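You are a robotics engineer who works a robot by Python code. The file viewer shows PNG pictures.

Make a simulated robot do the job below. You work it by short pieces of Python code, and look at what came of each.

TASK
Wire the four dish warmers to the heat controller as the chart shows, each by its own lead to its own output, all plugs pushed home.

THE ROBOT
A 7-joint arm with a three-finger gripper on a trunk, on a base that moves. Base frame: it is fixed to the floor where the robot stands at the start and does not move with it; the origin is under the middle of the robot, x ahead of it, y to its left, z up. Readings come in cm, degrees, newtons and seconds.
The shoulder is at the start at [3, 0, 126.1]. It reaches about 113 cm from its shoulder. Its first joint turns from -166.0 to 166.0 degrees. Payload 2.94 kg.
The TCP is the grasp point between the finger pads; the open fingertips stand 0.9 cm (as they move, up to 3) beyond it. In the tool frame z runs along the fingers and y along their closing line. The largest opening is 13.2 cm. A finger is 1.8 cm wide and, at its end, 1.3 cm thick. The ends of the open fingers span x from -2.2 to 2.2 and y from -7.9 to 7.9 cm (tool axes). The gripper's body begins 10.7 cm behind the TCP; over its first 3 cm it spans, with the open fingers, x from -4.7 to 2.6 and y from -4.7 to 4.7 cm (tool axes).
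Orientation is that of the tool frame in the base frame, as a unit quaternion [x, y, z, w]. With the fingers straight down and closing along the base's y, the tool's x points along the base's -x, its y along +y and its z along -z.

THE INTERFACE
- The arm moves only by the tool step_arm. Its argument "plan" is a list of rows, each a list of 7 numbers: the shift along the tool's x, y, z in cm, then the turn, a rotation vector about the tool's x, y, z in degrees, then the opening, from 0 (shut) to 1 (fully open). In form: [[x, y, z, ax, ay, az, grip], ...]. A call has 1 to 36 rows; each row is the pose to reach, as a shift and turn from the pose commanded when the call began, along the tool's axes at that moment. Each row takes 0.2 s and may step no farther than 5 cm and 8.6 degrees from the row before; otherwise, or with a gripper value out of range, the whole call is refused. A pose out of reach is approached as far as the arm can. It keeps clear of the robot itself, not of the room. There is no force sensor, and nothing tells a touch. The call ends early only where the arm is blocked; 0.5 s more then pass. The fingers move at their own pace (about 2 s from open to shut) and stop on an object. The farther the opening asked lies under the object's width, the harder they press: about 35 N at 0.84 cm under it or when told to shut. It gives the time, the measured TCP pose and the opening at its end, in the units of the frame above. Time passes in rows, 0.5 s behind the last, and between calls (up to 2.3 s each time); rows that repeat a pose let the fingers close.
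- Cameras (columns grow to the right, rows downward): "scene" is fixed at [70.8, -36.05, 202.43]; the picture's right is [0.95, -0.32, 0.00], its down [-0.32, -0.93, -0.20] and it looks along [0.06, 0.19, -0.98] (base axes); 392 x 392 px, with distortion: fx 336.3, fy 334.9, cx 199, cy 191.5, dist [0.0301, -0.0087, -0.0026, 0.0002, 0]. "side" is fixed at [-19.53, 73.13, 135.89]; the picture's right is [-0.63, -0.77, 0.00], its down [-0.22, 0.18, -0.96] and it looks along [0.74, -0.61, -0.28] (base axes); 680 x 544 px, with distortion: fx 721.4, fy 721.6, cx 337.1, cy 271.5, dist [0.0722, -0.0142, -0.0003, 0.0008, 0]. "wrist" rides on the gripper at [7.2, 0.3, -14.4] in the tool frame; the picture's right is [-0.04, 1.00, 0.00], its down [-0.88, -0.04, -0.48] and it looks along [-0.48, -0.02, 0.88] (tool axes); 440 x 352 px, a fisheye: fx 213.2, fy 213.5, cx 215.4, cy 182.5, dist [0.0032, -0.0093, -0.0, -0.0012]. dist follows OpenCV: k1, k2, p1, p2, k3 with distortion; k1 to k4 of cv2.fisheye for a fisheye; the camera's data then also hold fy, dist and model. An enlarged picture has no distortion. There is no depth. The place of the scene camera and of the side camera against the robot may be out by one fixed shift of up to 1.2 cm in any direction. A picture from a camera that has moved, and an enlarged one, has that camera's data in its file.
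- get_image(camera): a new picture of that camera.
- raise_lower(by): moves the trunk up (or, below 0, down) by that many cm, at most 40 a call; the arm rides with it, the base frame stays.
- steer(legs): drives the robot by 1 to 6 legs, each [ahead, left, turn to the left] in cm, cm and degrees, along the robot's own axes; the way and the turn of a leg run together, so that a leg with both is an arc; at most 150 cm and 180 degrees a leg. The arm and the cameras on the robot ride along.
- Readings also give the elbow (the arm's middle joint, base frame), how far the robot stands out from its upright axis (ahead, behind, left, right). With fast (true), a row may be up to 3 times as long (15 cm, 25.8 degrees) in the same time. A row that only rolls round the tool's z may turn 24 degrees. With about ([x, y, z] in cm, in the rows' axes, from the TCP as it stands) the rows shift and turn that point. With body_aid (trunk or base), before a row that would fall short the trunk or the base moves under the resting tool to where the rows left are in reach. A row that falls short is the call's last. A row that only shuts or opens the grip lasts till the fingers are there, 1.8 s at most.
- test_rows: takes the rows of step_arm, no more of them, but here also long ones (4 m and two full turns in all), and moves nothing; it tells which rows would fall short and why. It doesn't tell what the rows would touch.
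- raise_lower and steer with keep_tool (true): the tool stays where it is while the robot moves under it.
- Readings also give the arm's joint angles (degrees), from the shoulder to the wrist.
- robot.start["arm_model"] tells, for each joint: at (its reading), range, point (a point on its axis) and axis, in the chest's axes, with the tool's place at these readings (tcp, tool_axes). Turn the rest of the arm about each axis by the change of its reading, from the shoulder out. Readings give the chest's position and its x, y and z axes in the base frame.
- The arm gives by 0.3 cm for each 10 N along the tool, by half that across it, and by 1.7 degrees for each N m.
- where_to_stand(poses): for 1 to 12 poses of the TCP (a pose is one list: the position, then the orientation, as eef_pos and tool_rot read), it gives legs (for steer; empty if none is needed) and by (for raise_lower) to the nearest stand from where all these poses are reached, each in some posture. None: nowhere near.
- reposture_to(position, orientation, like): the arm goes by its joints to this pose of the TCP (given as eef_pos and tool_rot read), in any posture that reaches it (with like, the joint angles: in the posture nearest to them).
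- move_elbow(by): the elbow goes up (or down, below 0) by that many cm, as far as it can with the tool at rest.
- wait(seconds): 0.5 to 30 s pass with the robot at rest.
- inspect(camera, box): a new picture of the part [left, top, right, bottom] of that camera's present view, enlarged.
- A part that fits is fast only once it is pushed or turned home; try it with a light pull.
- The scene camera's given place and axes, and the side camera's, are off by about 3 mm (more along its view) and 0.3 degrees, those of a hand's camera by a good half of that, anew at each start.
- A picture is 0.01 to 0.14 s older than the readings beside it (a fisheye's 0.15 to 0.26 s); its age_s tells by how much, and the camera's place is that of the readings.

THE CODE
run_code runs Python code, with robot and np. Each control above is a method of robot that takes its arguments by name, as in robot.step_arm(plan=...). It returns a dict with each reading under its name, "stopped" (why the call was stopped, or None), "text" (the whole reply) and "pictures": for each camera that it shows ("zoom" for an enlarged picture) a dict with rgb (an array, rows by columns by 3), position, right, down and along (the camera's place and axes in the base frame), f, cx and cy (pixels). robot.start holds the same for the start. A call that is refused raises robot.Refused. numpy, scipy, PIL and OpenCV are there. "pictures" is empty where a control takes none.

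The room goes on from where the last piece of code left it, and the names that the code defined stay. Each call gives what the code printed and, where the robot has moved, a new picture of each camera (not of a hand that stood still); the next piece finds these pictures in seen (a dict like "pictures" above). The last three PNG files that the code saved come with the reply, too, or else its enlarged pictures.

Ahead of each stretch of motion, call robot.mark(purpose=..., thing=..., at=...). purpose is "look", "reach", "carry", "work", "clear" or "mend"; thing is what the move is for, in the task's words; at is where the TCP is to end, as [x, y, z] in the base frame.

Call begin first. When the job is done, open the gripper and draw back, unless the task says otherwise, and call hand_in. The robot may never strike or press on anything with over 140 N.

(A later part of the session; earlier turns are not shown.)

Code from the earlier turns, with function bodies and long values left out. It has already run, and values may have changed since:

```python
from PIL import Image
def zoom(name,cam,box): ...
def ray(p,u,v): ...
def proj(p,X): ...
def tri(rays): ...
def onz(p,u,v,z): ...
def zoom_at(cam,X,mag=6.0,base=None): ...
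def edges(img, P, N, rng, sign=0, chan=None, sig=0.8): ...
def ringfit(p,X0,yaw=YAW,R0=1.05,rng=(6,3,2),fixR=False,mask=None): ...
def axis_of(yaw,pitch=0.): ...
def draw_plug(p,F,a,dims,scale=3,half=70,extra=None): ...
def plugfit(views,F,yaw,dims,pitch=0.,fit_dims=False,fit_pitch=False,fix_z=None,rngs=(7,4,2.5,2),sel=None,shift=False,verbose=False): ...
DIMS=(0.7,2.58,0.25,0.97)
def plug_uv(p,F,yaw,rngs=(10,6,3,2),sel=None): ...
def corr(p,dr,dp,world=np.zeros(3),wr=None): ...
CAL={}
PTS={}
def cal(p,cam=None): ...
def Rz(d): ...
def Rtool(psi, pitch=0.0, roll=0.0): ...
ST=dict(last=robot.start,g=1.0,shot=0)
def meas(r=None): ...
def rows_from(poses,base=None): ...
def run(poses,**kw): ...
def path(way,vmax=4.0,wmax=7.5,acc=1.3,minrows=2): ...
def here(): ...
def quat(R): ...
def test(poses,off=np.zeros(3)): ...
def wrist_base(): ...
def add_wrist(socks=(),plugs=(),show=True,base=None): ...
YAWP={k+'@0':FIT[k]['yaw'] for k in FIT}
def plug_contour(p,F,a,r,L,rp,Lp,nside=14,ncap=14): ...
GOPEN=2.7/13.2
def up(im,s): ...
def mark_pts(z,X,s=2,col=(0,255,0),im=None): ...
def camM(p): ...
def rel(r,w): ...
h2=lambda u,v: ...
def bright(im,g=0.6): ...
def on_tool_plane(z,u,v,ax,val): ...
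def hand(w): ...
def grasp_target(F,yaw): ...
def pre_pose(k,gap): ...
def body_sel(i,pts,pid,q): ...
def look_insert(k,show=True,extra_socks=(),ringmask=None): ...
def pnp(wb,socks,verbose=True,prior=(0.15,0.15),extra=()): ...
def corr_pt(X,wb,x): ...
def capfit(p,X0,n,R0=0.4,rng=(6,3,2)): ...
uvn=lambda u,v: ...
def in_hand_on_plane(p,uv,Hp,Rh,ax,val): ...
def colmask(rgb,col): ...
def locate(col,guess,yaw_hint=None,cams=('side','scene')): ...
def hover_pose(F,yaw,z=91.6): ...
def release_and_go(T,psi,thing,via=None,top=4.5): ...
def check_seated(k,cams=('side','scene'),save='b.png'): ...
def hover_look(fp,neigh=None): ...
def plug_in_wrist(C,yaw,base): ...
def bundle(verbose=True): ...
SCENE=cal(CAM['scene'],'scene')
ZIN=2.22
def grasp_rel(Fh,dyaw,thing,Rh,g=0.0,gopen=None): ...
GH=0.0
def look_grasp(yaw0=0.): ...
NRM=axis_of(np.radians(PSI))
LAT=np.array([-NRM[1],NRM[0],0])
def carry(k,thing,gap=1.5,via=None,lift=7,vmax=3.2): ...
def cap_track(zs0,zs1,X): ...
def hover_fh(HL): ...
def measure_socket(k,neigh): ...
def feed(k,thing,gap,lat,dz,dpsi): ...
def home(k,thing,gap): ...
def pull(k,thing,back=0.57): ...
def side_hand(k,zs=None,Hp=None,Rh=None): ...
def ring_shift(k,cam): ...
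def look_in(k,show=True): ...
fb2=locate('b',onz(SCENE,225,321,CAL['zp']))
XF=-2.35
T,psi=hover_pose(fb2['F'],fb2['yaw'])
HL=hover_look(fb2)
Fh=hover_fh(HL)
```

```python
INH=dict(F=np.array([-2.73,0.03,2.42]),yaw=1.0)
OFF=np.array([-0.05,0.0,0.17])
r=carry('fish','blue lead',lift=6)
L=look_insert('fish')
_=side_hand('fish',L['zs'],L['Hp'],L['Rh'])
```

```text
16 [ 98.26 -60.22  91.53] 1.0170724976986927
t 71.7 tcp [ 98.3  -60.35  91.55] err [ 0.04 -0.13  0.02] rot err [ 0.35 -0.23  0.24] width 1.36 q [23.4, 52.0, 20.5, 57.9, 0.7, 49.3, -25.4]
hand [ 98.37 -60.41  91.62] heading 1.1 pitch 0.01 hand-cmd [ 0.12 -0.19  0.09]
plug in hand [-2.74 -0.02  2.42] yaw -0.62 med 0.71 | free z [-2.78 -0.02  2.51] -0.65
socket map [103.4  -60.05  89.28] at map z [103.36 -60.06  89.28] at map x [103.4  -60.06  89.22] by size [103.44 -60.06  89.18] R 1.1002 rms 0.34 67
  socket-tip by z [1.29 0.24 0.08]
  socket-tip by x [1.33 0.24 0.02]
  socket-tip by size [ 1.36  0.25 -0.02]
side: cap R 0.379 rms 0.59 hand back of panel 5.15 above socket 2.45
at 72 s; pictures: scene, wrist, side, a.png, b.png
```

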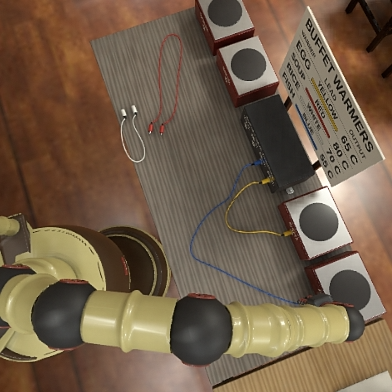

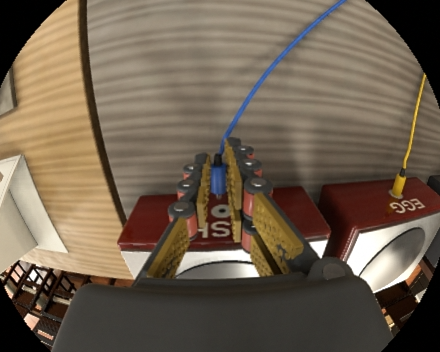

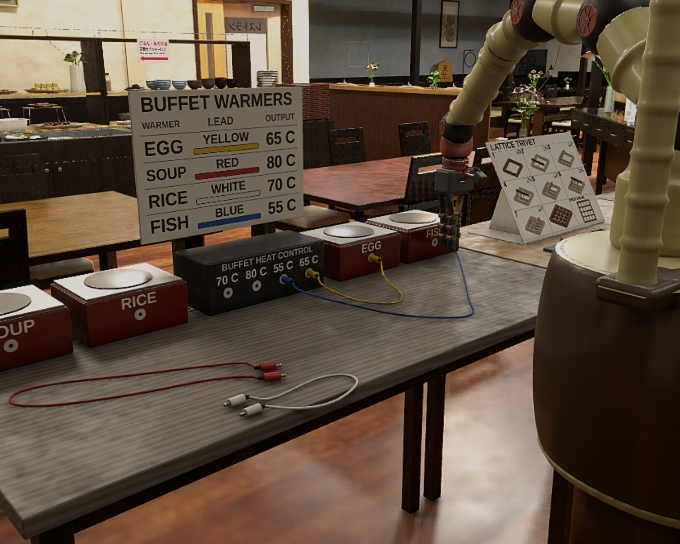

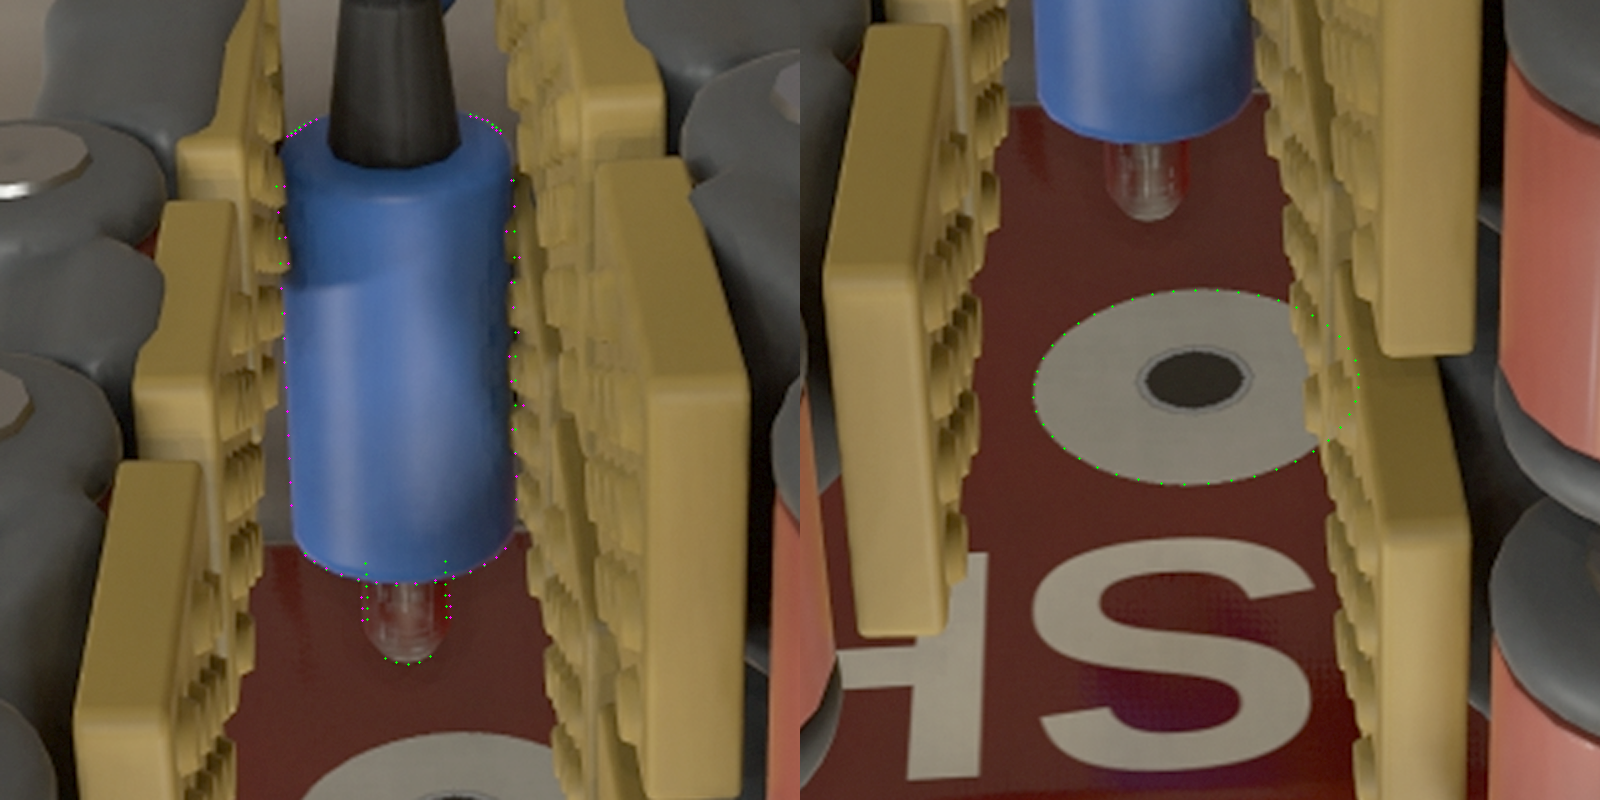

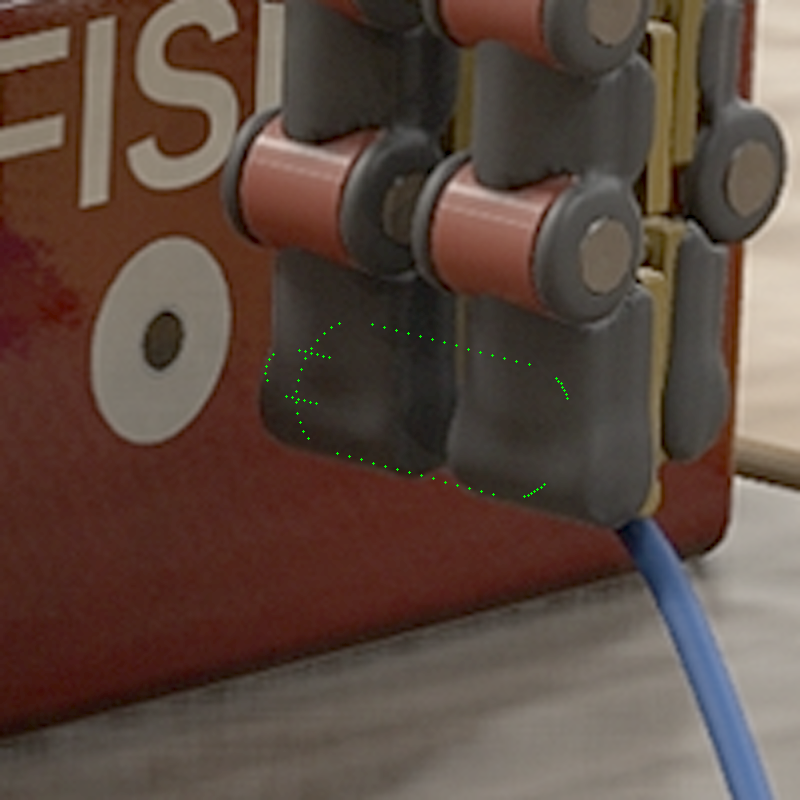

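```python
INH.update(F=np.array([-2.74,-0.02,2.42]),yaw=-0.7)
def home(k,thing,gap,over=0.42):
    h=here(); T=h[0]+NRM*(gap+over)+[0,0,0.07]
    robot.mark(purpose='work',thing=thing,at=list(T))
    run(path([h,(T,h[1],GH,0.8)],vmax=0.3,acc=0.2))
    return look_in(k)
M1=feed('fish','blue lead',1.33,0.24,0.06,1.8)
if 0.35<M1['gap']<0.75:
    M2=home('fish','blue lead',M1['gap'])
```

```text
t 73.6 tcp [100.11 -60.15  91.69] err [-0.02 -0.12  0.1 ] rot err [ 0.34  0.24 -0.18] width 1.36 q [22.6, 55.1, 18.6, 54.3, 0.4, 51.9, -26.0]
hand [100.03 -60.18  91.6 ] heading 2.62 pitch -0.18 hand-cmd [-0.11 -0.15  0.01]
plug in hand [-2.74 -0.03  2.42] yaw -0.83 med 1.01
ring rms 0.27 25 | body front to panel 0.6 lateral -0.0
t 74.7 tcp [100.7  -60.26  91.54] err [-0.45 -0.27 -0.12] rot err [ 0.42  0.81 -0.18] width 1.36 q [22.5, 56.2, 18.0, 53.1, 0.6, 52.5, -25.8]
hand [100.75 -60.19  91.7 ] heading 2.46 pitch 0.01 hand-cmd [-0.4  -0.2   0.04]
plug in hand [-2.73 -0.03  2.42] yaw -0.52 med 0.93
ring rms 0.25 25 | body front to panel 0.13 lateral -0.01
at 75 s; pictures: scene, wrist, side, a.png
```

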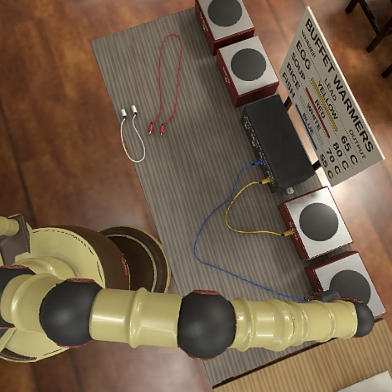

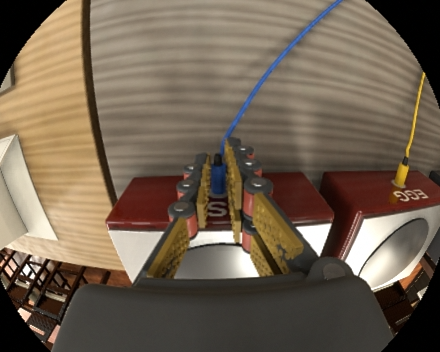

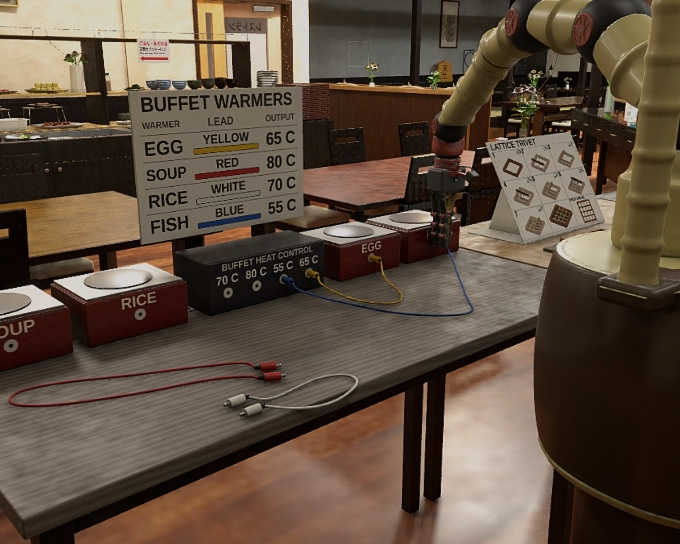

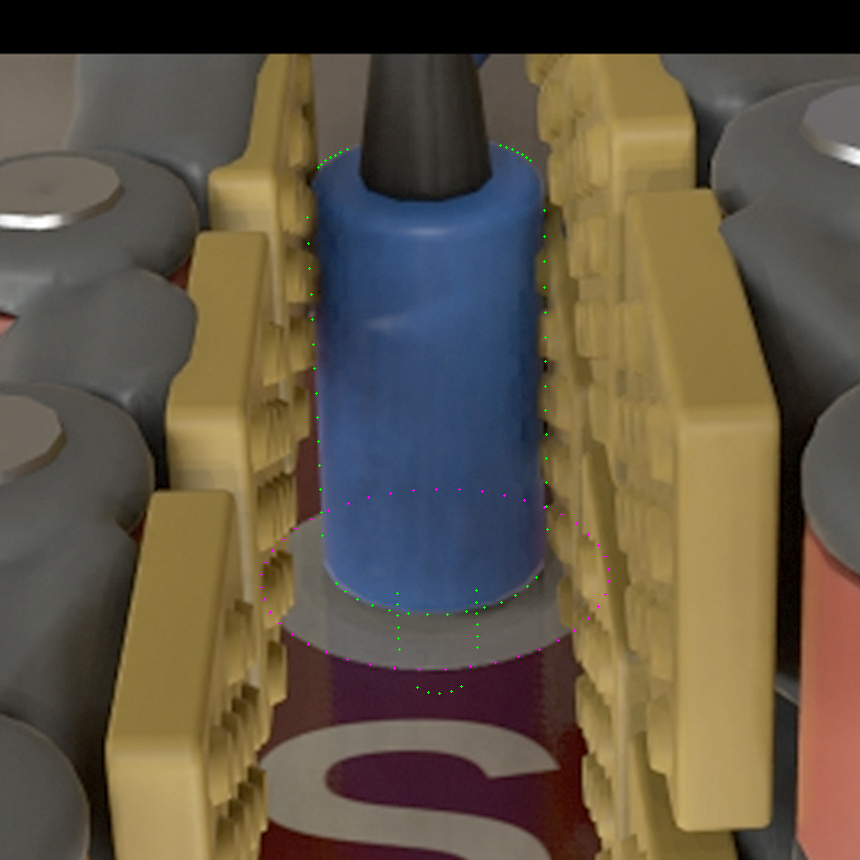

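```python
def press(k,thing,d):
    h=here(); T=h[0]+NRM*d+[0,0,0.02]
    robot.mark(purpose='work',thing=thing,at=list(T))
    run(path([h,(T,h[1],GH,h[3]+0.15)],vmax=0.3,acc=0.15))
    return look_in(k)
M3=press('fish','blue lead',0.24)
over=(1.33+0.55)+(M1['gap']+0.42)+0.24-(1.33+0.97); print('overtravel',over)
if M3['gap']<0.03:
    M4=pull('fish','blue lead',back=over+0.13)
```

```text
t 75.6 tcp [100.71 -60.25  91.55] err [-0.68 -0.27 -0.13] rot err [ 0.41  1.19 -0.18] width 1.36 q [22.3, 56.8, 17.7, 52.5, 0.3, 53.2, -25.6]
hand [100.84 -60.12  91.71] heading 2.55 pitch -0.28 hand-cmd [-0.55 -0.13  0.03]
plug in hand [-2.74 -0.03  2.42] yaw -0.44 med 1.29
ring rms 0.3 24 | body front to panel -0.02 lateral -0.01
overtravel 0.8388373418892439
t 76.9 tcp [100.7  -60.23  91.54] err [ 0.28 -0.21 -0.09] rot err [-0.11 -0.12  0.05] width 1.36 q [22.4, 55.2, 18.6, 54.1, -0.1, 51.6, -25.5]
hand [100.75 -60.02  91.55] heading 2.72 pitch 0.05 hand-cmd [ 0.33  0.   -0.08]
plug in hand [-2.72 -0.03  2.42] yaw -0.21 med 1.06
ring rms 0.26 24 | body front to panel -0.0 lateral -0.01
at 77 s; pictures: scene, wrist, side, a.png
```

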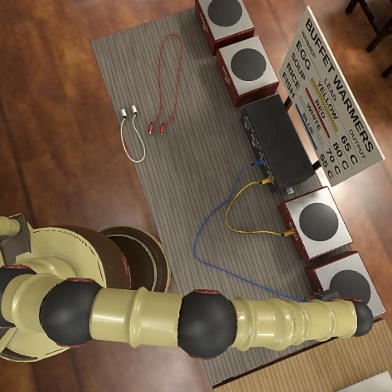

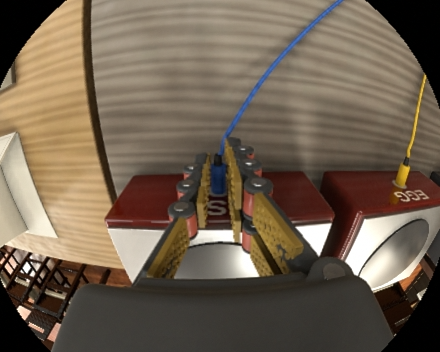

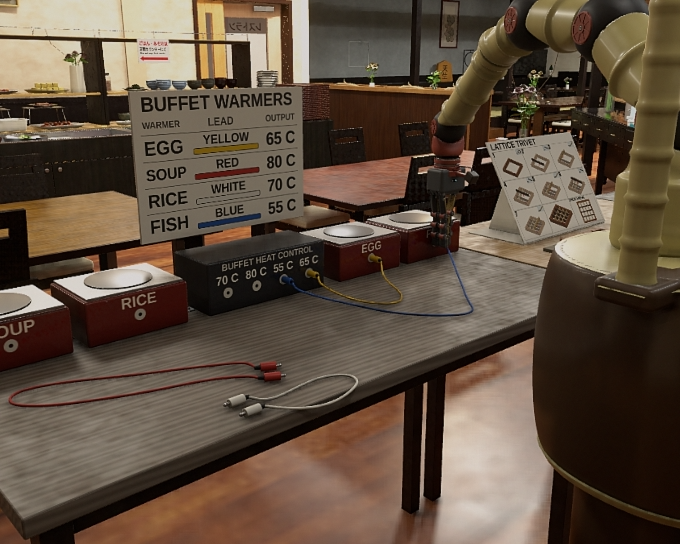

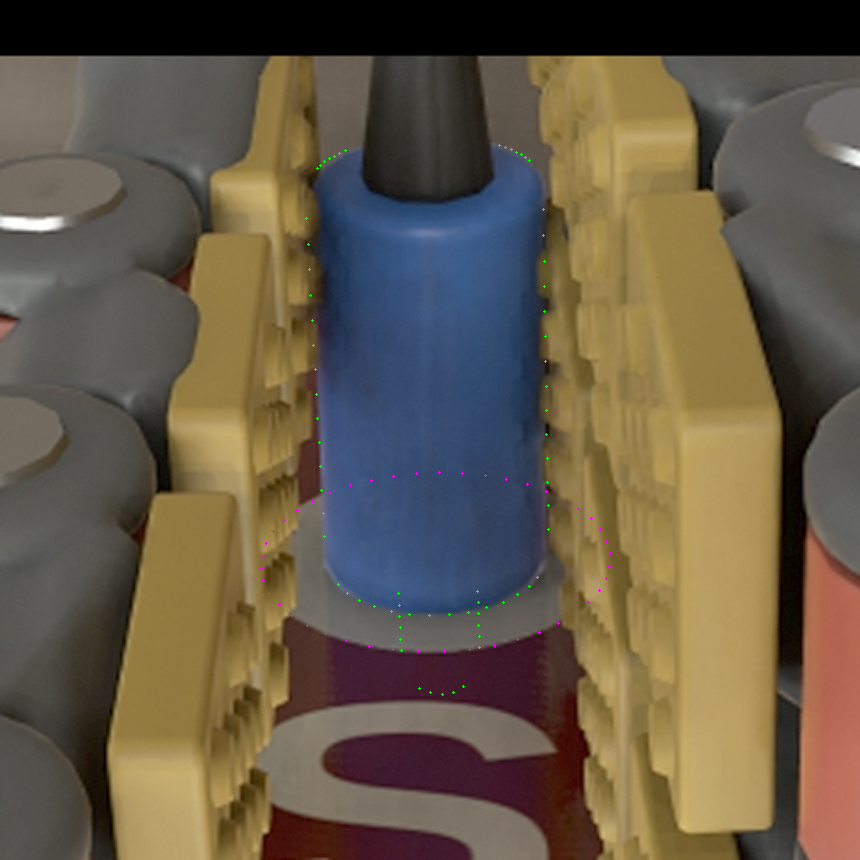

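```python
fr1=dict(F=PTS['r1@0']+axis_of(np.radians(-115.1))*1.29,yaw=np.radians(-115.1))
TH,psiH=hover_pose(fr1['F'],fr1['yaw']); print(TH,psiH)
DY=38.5
h=here(); T=np.array([TH[0],TH[1]-DY,97.0])
robot.mark(purpose='clear',thing='blue lead',at=list(h[0]+[0,0,4.5]-NRM*1.5))
run([(h[0],ST['cmd'][1],GOPEN)])
robot.mark(purpose='reach',thing='red lead',at=list(TH))
way=[(h[0],h[1],GOPEN,h[3]),(h[0]+[0,0,4.5]-NRM*1.0,h[1],GOPEN),(h[0]+[0,0,5.5]-NRM*5+LAT*2,h[1]-8,GOPEN),(T,psiH,GOPEN)]
ps=path(way,vmax=4.0,wmax=8.2,acc=1.0); print(len(ps)); run(ps)
r=robot.steer(legs=[[0,DY+0.5,0]]); ST['last']=r; ST['cmd']=meas(); print(r['text'])
```

```text
[73.25 13.   91.4 ] -115.1
t 78.0 tcp [100.44 -60.09  91.77] err [ 0.02 -0.07  0.14] rot err [ 0.35 -0.22 -0.07] width 2.77 q [22.5, 55.0, 18.7, 54.3, 0.5, 51.6, -26.0]
20
t 83.0 tcp [ 73.26 -25.5   97.12] err [0.01 0.   0.12] rot err [0.1  0.06 0.1 ] width 2.77 q [-6.5, 8.6, 39.3, 107.9, 0.5, 24.1, 120.6]
time: 85.7
eef_pos: [73.57, 12.25, 97.11]
tool_rot: [0.844, 0.537, 0.0, -0.002]
gripper_width: 2.77
joint angles: [-6.3, 8.5, 39.2, 107.9, 0.6, 24.1, 120.4]
elbow: [52.11, 9.93, 160.34]
trunk travel left (down, up): [-32.5, 21.5]
robot x, y, heading: [26.83, 7.72, -0.6]
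stands out: [52.1, 30.2, 27.5, 27.0]
chest position: [27.37, 7.74, 125.99]
chest axes: [[0.9999, -0.0095, -0.0039], [0.0095, 1.0, -0.0005], [0.0039, 0.0005, 1.0]]
at 86 s; pictures: scene, wrist, side
```

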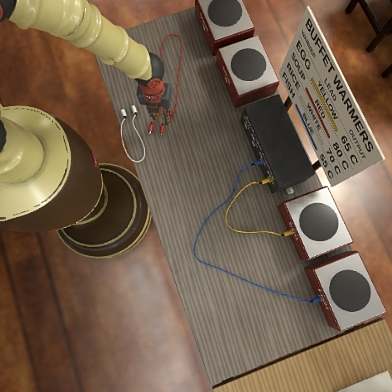

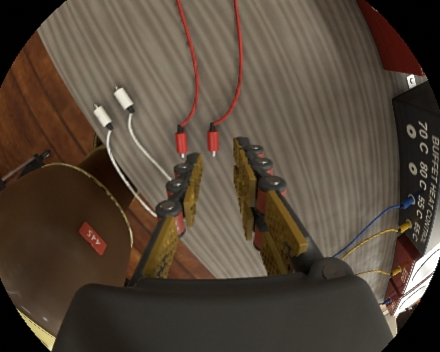

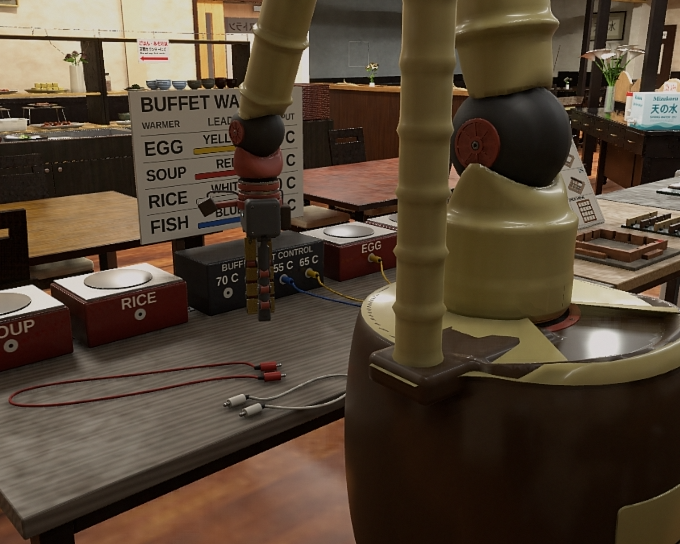

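```python
_=check_seated('fish',cams=('scene',),save=None)
zf=cal(zoom_at('scene',PTS['fish'],base=SCENE)); Image.fromarray(bright(draw_plug(zf,PTS['fish'],NRM,DIMS,6,55),0.7)).save('b.png')
HL=hover_look(fr1)
def pnp_all(wb,socks,plugs,prior=(0.12,0.12)):
    ob=[]
    for k in plugs:
        f,z=plug_in_wrist(PTS[k],YAWP[k],wb); C=f['F']-axis_of(f['yaw'])*1.29
        print(' ',k,C-PTS[k],round(f['med'],2))
        if f['med']<0.7: ob.append((z['raw'],k,proj(z,C)[0]))
    return pnp(wb,socks,extra=ob,prior=prior)
x,ob=pnp_all(HL['wb'],['c70','c80'],['r1@0','r2@0','w1@0','w2@0'])
Hc=corr_pt(HL['Hp'],HL['wb'],x); print('hand corrected',Hc,'plug',HL['Rh'].T@(fr1['F']-Hc))
print(hover_fh(HL))
```

```text
fish gap -0.14 lat 0.0 dz 0.03 yaw 2.2 pitch 0.6 med 0.25
hand [73.7  12.21 97.36] heading -115.21 hand-cmd (tool) [ 0.02  0.14 -0.25] eef-cmd [0. 0. 0.]
plug wrist [72.3  10.65 85.77] -115.2 med 0.26 fixed [72.29 10.85 85.77] -115.1 in hand [-2.04 -0.57 11.58]
  r1@0 [ 0.01 -0.2   0.  ] 0.24
  r2@0 [ 0.   -0.19  0.  ] 0.42
  w1@0 [ 0.01 -0.16  0.  ] 0.07
  w2@0 [ 0.   -0.15  0.  ] 0.23
  c70 [ 0.01 -0.22  0.  ] 1.113 0.08 90
  c80 [ 0.01 -0.24  0.  ] 1.115 0.08 90
 pnp rot [ 0.04 -0.06  0.08] pos [-0.05  0.17 -0.03] sd [0.09 0.08 0.03 0.04 0.04 0.03] res [-0.31 -0.41 -0.37 -0.35  0.28  0.38  0.07  0.23  0.21  0.12  0.13 -0.06]
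hand corrected [73.68 12.38 97.32] plug [-2.01 -0.56 11.55]
depth by size/reading/command [11.59 11.58 11.52]
[-2.03 -0.57 11.57]
at 86 s; pictures: b.png, a.png
```

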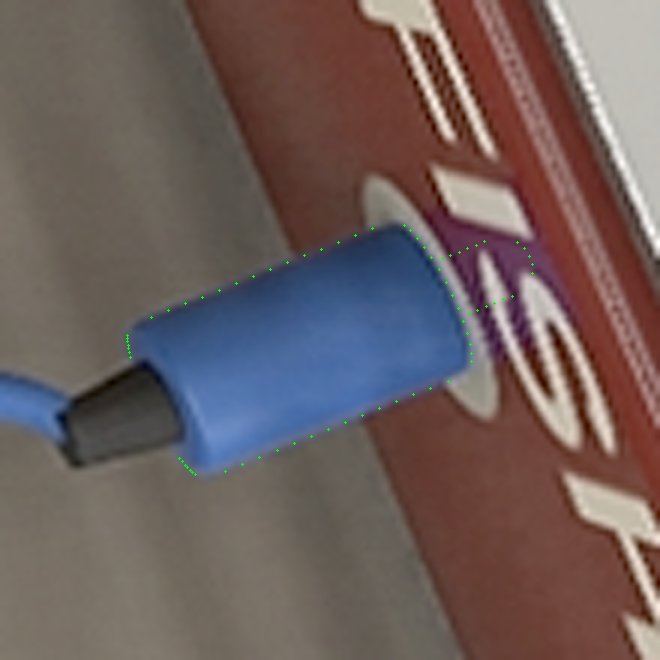

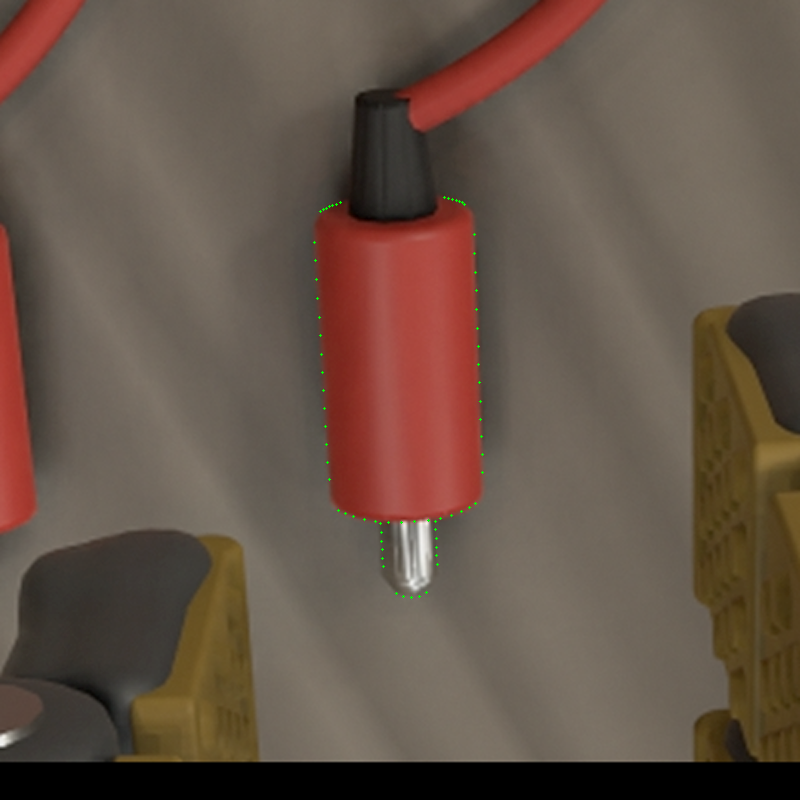

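```python
Fh=np.array([-2.02,-0.57,11.56])
def grasp_rel(Fh,dyaw,thing,Rh,g=0.0,gopen=None,vmax=1.5):
    go=gopen or ST['g']; h=here(); psi=h[1]+dyaw
    d=Rh@Fh-Rz(dyaw)@Rh@np.array([XF,0,ZIN]); T=h[0]+d; print('move',d,'dyaw',round(dyaw,2))
    robot.mark(purpose='reach',thing=thing,at=list(T))
    ps=path([h,(T+[0,0,-0.6*d[2]],psi,go),(T,psi,go)],vmax=vmax,acc=0.5)
    ps+=[ps[-1]]+[(ps[-1][0],ps[-1][1],g)]
    return run(ps)
r=grasp_rel(Fh,np.degrees(HL['f']['yaw'])-HL['hy'],'red lead',HL['Rh'],vmax=2.0)
LG=look_grasp()
```

```text
move [-0.39  0.58 -9.34] dyaw -0.01
t 88.9 tcp [73.42 12.85 88.14] err [0.24 0.02 0.37] rot err [ 0.02 -0.67 -0.25] width 1.38 q [-7.2, 17.8, 44.6, 102.9, 0.3, 13.8, 121.7]
hand [73.54 12.77 88.21] pitch -0.47 hand-cmd (tool) [ 0.1   0.35 -0.44]
plug in hand [-2.54 -0.03  2.42] yaw -1.05 med 0.68 | free z [-2.51 -0.05  2.34] -1.81 0.38
at 89 s; pictures: scene, wrist, side, a.png
```

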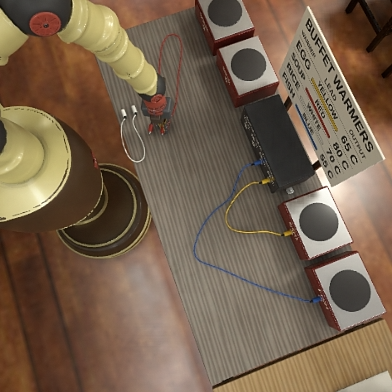

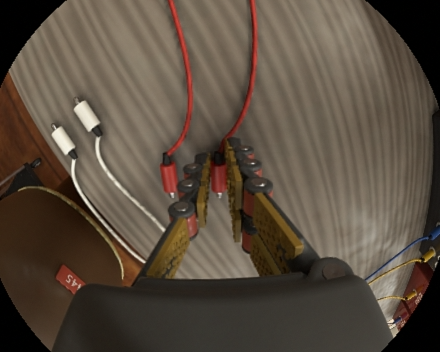

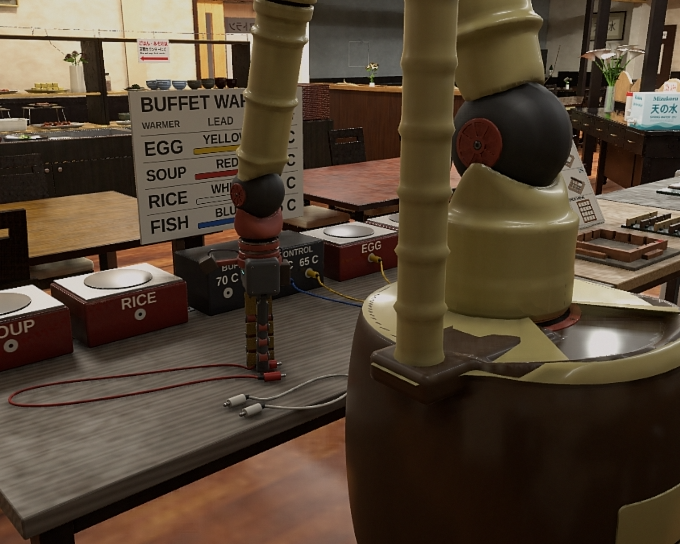

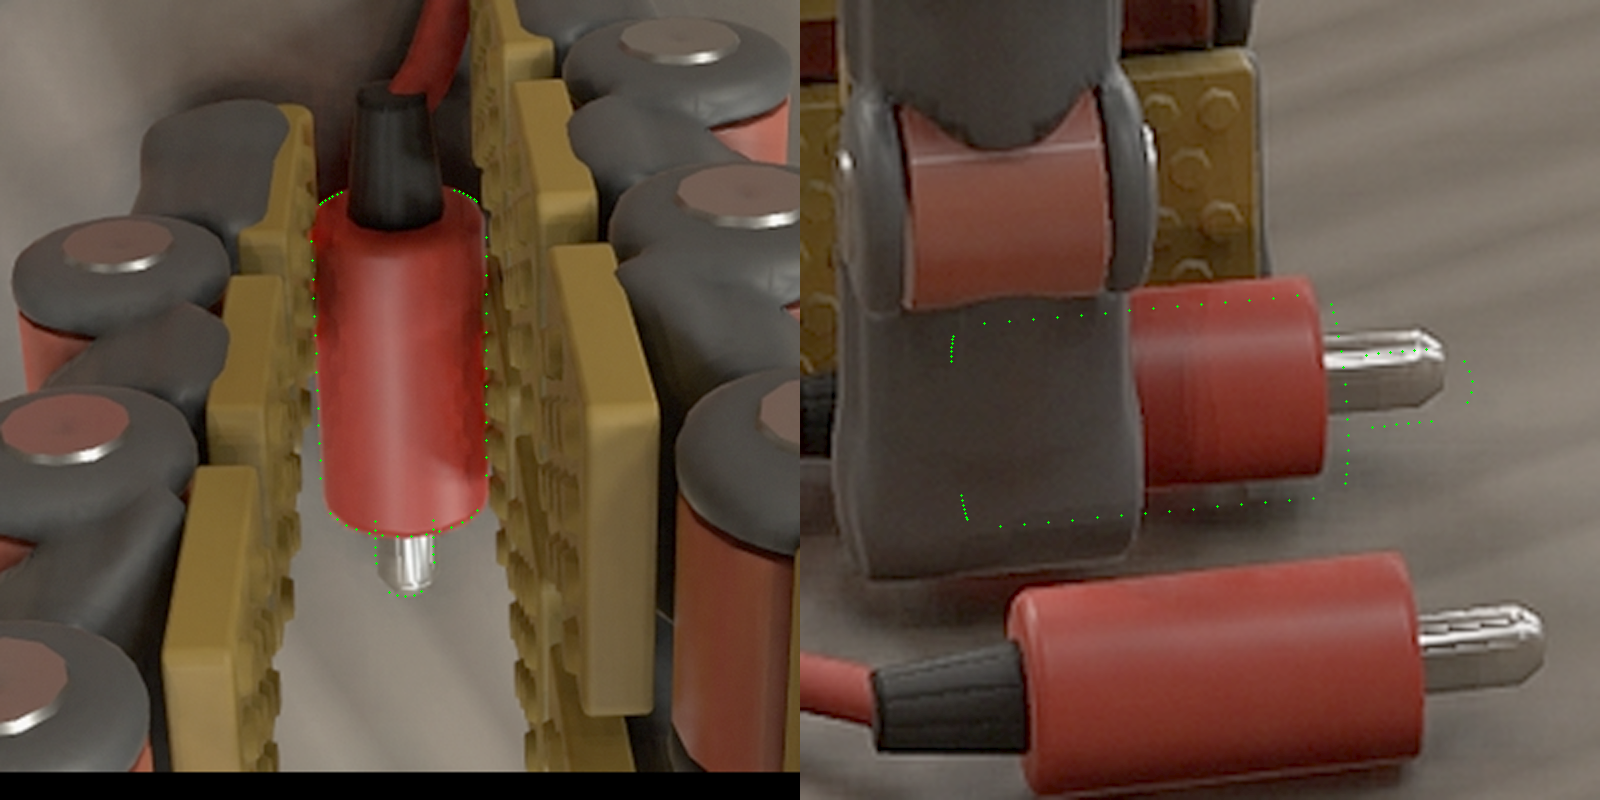

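```python
INH=dict(F=np.array([-2.49,-0.03,2.31]),yaw=-1.2)
OFF=np.array([0.1,0.1,0.25])
r=carry('soup','red lead',lift=8)
L=look_insert('soup')
x,ob=pnp(L['wb'],['rice','c70'],extra=[(L['zr'],'soup',L['fr']['uv'])])
e=PTS['soup']-corr_pt(L['tip'],L['wb'],x); print('socket-tip by pnp',e@NRM,e@LAT,e[2])
_=side_hand('soup',L['zs'],L['Hp'],L['Rh'])
```

```text
22 [94.69 43.57 91.32] 3.217072497698693
t 93.8 tcp [94.74 43.82 91.25] err [ 0.05  0.25 -0.07] rot err [ 0.    0.   -0.01] width 1.38 q [-29.6, 50.2, 22.4, 59.2, 0.1, 47.7, 25.8]
hand [94.7  43.7  91.32] heading 3.12 pitch 0.01 hand-cmd [0.01 0.13 0.  ]
plug in hand [-2.49 -0.04  2.31] yaw -1.41 med 0.68 | free z [-2.54 -0.05  2.39] -1.63
socket map [99.74 43.87 89.26] at map z [99.74 43.82 89.26] at map x [99.75 43.82 89.26] by size [99.72 43.82 89.29] R 1.105 rms 0.37 79
  socket-tip by z [ 1.58 -0.07  0.25]
  socket-tip by x [ 1.58 -0.07  0.24]
  socket-tip by size [ 1.56 -0.07  0.27]
  rice [ 0.01 -0.14 -0.09] 1.108 0.12 90
  c70 [ 0.   -0.12 -0.07] 1.261 1.3 58
 pnp rot [-0.05 -0.    0.1 ] pos [ 0.01  0.04 -0.  ] sd [0.11 0.14 0.1  0.05 0.05 0.06] res [ 0.03 -0.23  0.01  0.3 ]
socket-tip by pnp 1.5746421460297113 -0.06736329576337492 0.24785013774494757
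side: cap R 0.371 rms 0.45 hand back of panel 5.15 above socket 2.04
at 94 s; pictures: scene, wrist, side, a.png, b.png
```

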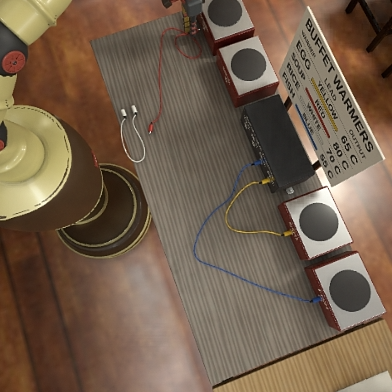

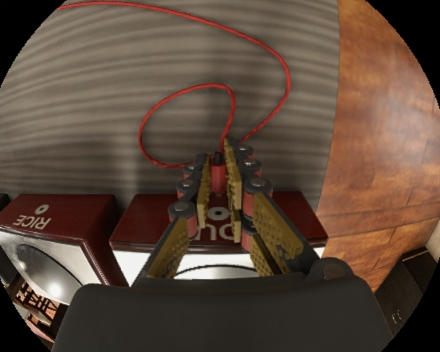

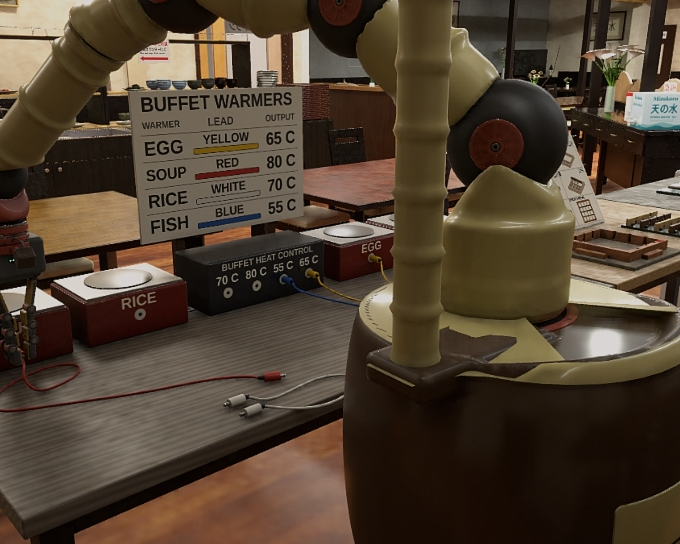

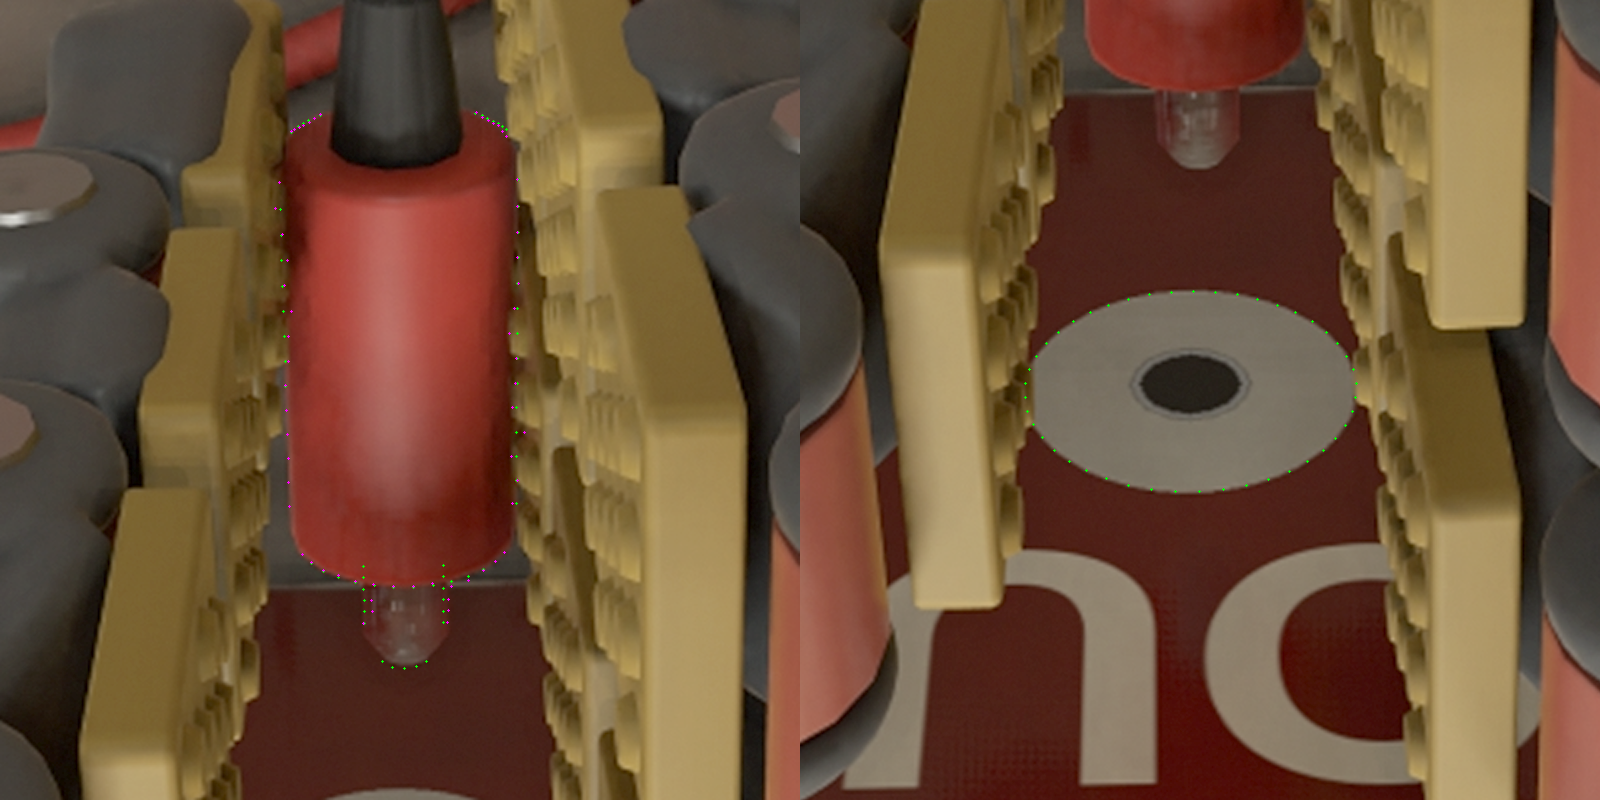

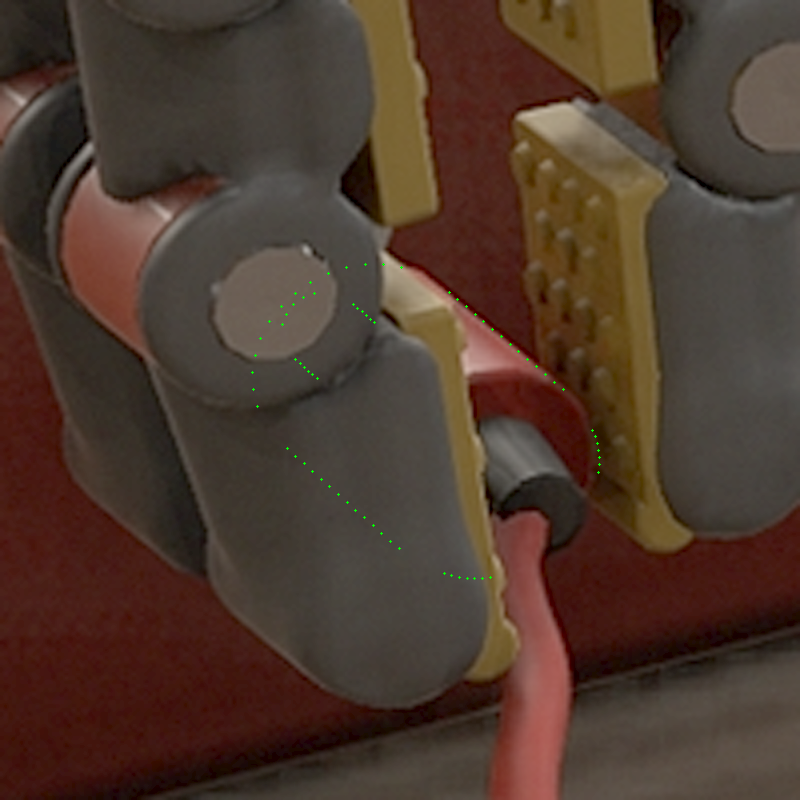

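```python
INH.update(F=np.array([-2.49,-0.04,2.31]),yaw=-1.5)
def home(k,thing,gap,over=0.6):
    h=here(); T=h[0]+NRM*(gap+over)+[0,0,0.08]
    robot.mark(purpose='work',thing=thing,at=list(T))
    run(path([h,(T,h[1],GH,0.9)],vmax=0.3,acc=0.2))
    return look_in(k)
G0=1.57
M1=feed('soup','red lead',G0,-0.07,0.27,0.6)
if 0.35<M1['gap']<0.75:
    M2=home('soup','red lead',M1['gap'])
```

```text
t 95.4 tcp [96.61 43.79 91.58] err [-0.2   0.25 -0.01] rot err [-0.02  0.57 -0.03] width 1.38 q [-28.8, 53.3, 20.3, 55.5, 0.4, 51.1, 24.2]
hand [96.56 43.8  91.74] heading 3.7 pitch -0.53 hand-cmd [-0.25  0.26  0.15]
plug in hand [-2.5  -0.05  2.31] yaw -1.84 med 1.11
ring rms 0.32 26 | body front to panel 0.69 lateral 0.02
t 97.0 tcp [97.31 43.71 91.45] err [-0.79  0.12 -0.22] rot err [-0.07  1.24  0.2 ] width 1.38 q [-28.5, 55.3, 19.3, 53.4, 0.3, 52.2, 23.9]
hand [97.31 43.75 91.52] heading 3.83 pitch -0.37 hand-cmd [-0.79  0.17 -0.15]
plug in hand [-2.46 -0.04  2.31] yaw -1.31 med 1.42
ring rms 0.48 24 | body front to panel -0.02 lateral 0.02
at 97 s; pictures: scene, wrist, side, a.png
```

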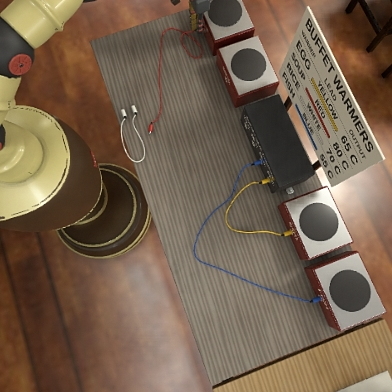

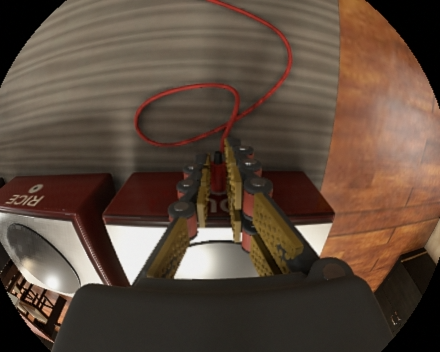

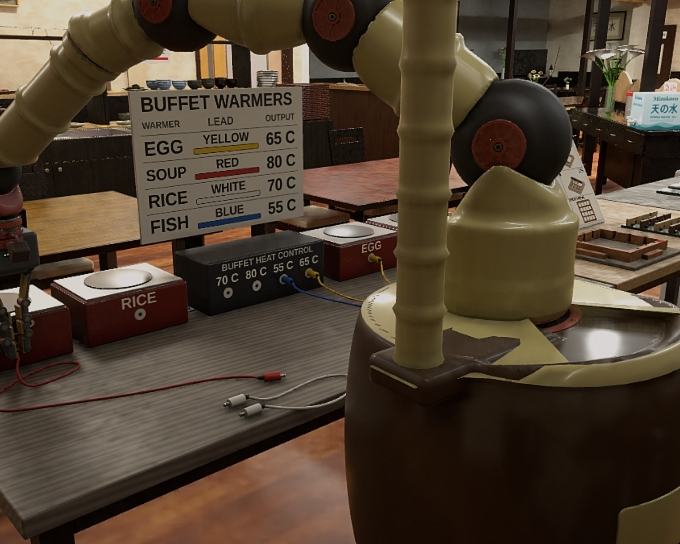

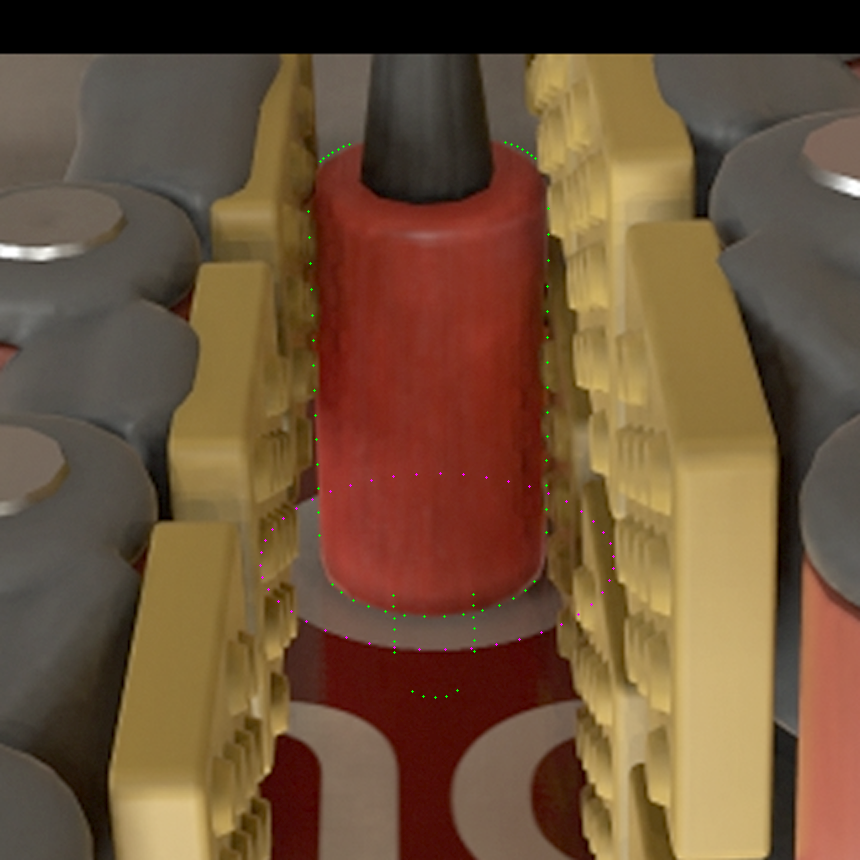

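```python
over=0.55+M1['gap']+0.6-0.97; print('overtravel',over)
M4=pull('soup','red lead',back=over+0.1)
fr2=locate('r',PTS['r2@0'])
```

```text
overtravel 0.8680174767243505
t 98.0 tcp [97.31 43.71 91.43] err [ 0.18  0.16 -0.19] rot err [-0.01  0.23  0.08] width 1.38 q [-28.6, 54.2, 19.8, 54.5, 0.1, 51.3, 24.1]
hand [97.26 43.74 91.49] heading 3.8 pitch -0.22 hand-cmd [ 0.13  0.19 -0.14]
plug in hand [-2.46 -0.04  2.31] yaw -1.45 med 0.62
ring rms 0.5 23 | body front to panel -0.0 lateral 0.02
plug F [68.61 12.57 85.77] yaw -115.0 med 0.32
at 98 s; pictures: scene, wrist, side, a.png
```

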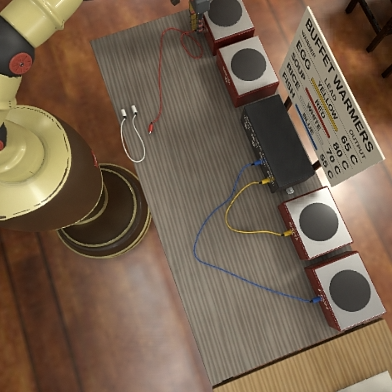

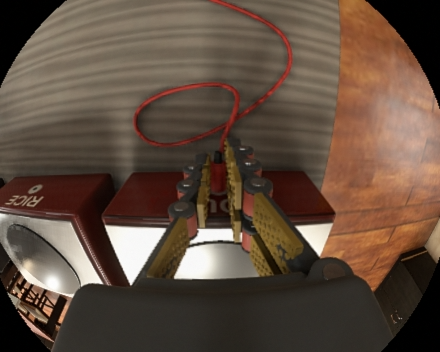

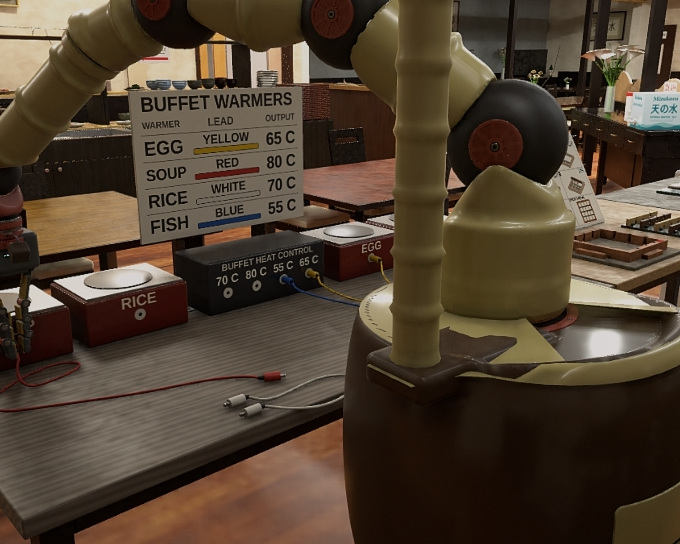

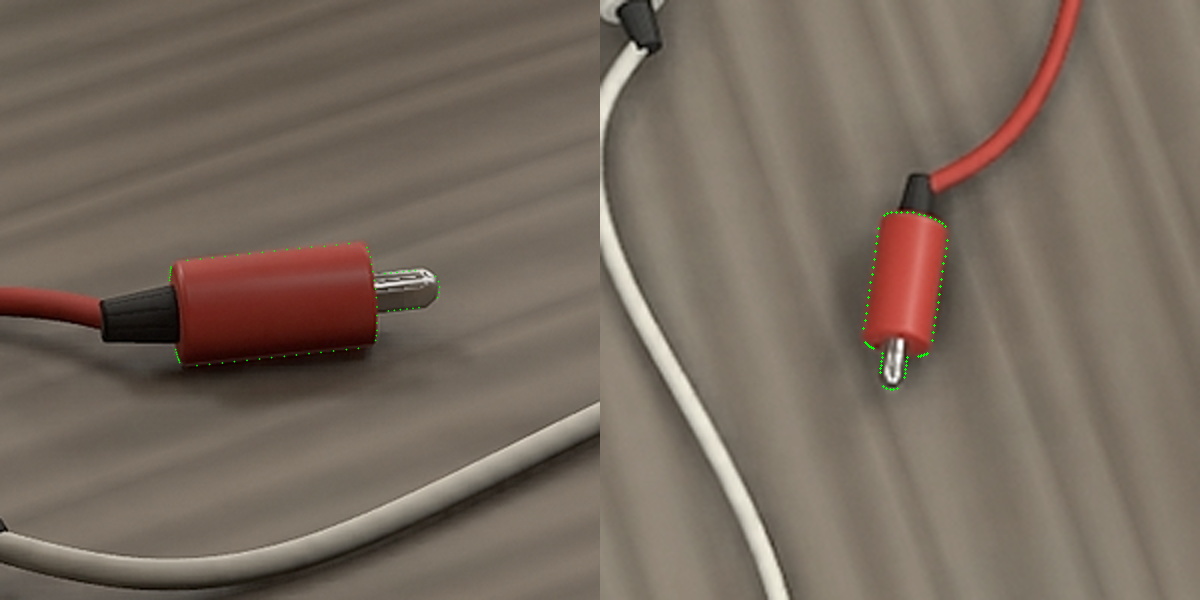

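```python
OFFT=np.array([0.0,0.1,-0.15])
T,psi=hover_pose(fr2['F'],fr2['yaw']); print(T,psi)
r=release_and_go(T,psi,('red lead','red lead'))
_=check_seated('soup')
HL=hover_look(fr2); Fh=hover_fh(HL); print(Fh)
```

```text
[69.51 14.74 91.45] -114.99530947822736
t 99.7 tcp [97.27 43.7  91.64] err [0.14 0.15 0.02] rot err [-0.12  0.23  0.08] width 2.73 q [-28.7, 54.1, 19.8, 54.5, -0.1, 51.5, 24.3]
20
t 105.0 tcp [69.51 14.96 91.58] err [0.   0.22 0.13] rot err [0.1  0.06 0.09] width 2.73 q [-10.8, 10.3, 45.3, 108.9, 0.8, 15.2, 124.4]
soup gap -0.07 lat 0.04 dz 0.0 yaw 1.9 pitch 0.2 med 0.39
hand [69.59 14.92 91.58] heading -114.86 hand-cmd (tool) [ 0.2  -0.   -0.13] eef-cmd [ 0.2  -0.09 -0.13]
plug wrist [68.65 12.51 85.77] -115.4 med 0.66 fixed [68.61 12.57 85.77] -115.0 in hand [-2.59  0.18  5.8 ]
depth by size/reading/command [5.93 5.81 5.86]
[-2.62  0.18  5.87]
at 105 s; pictures: scene, wrist, side, b.png, a.png
```

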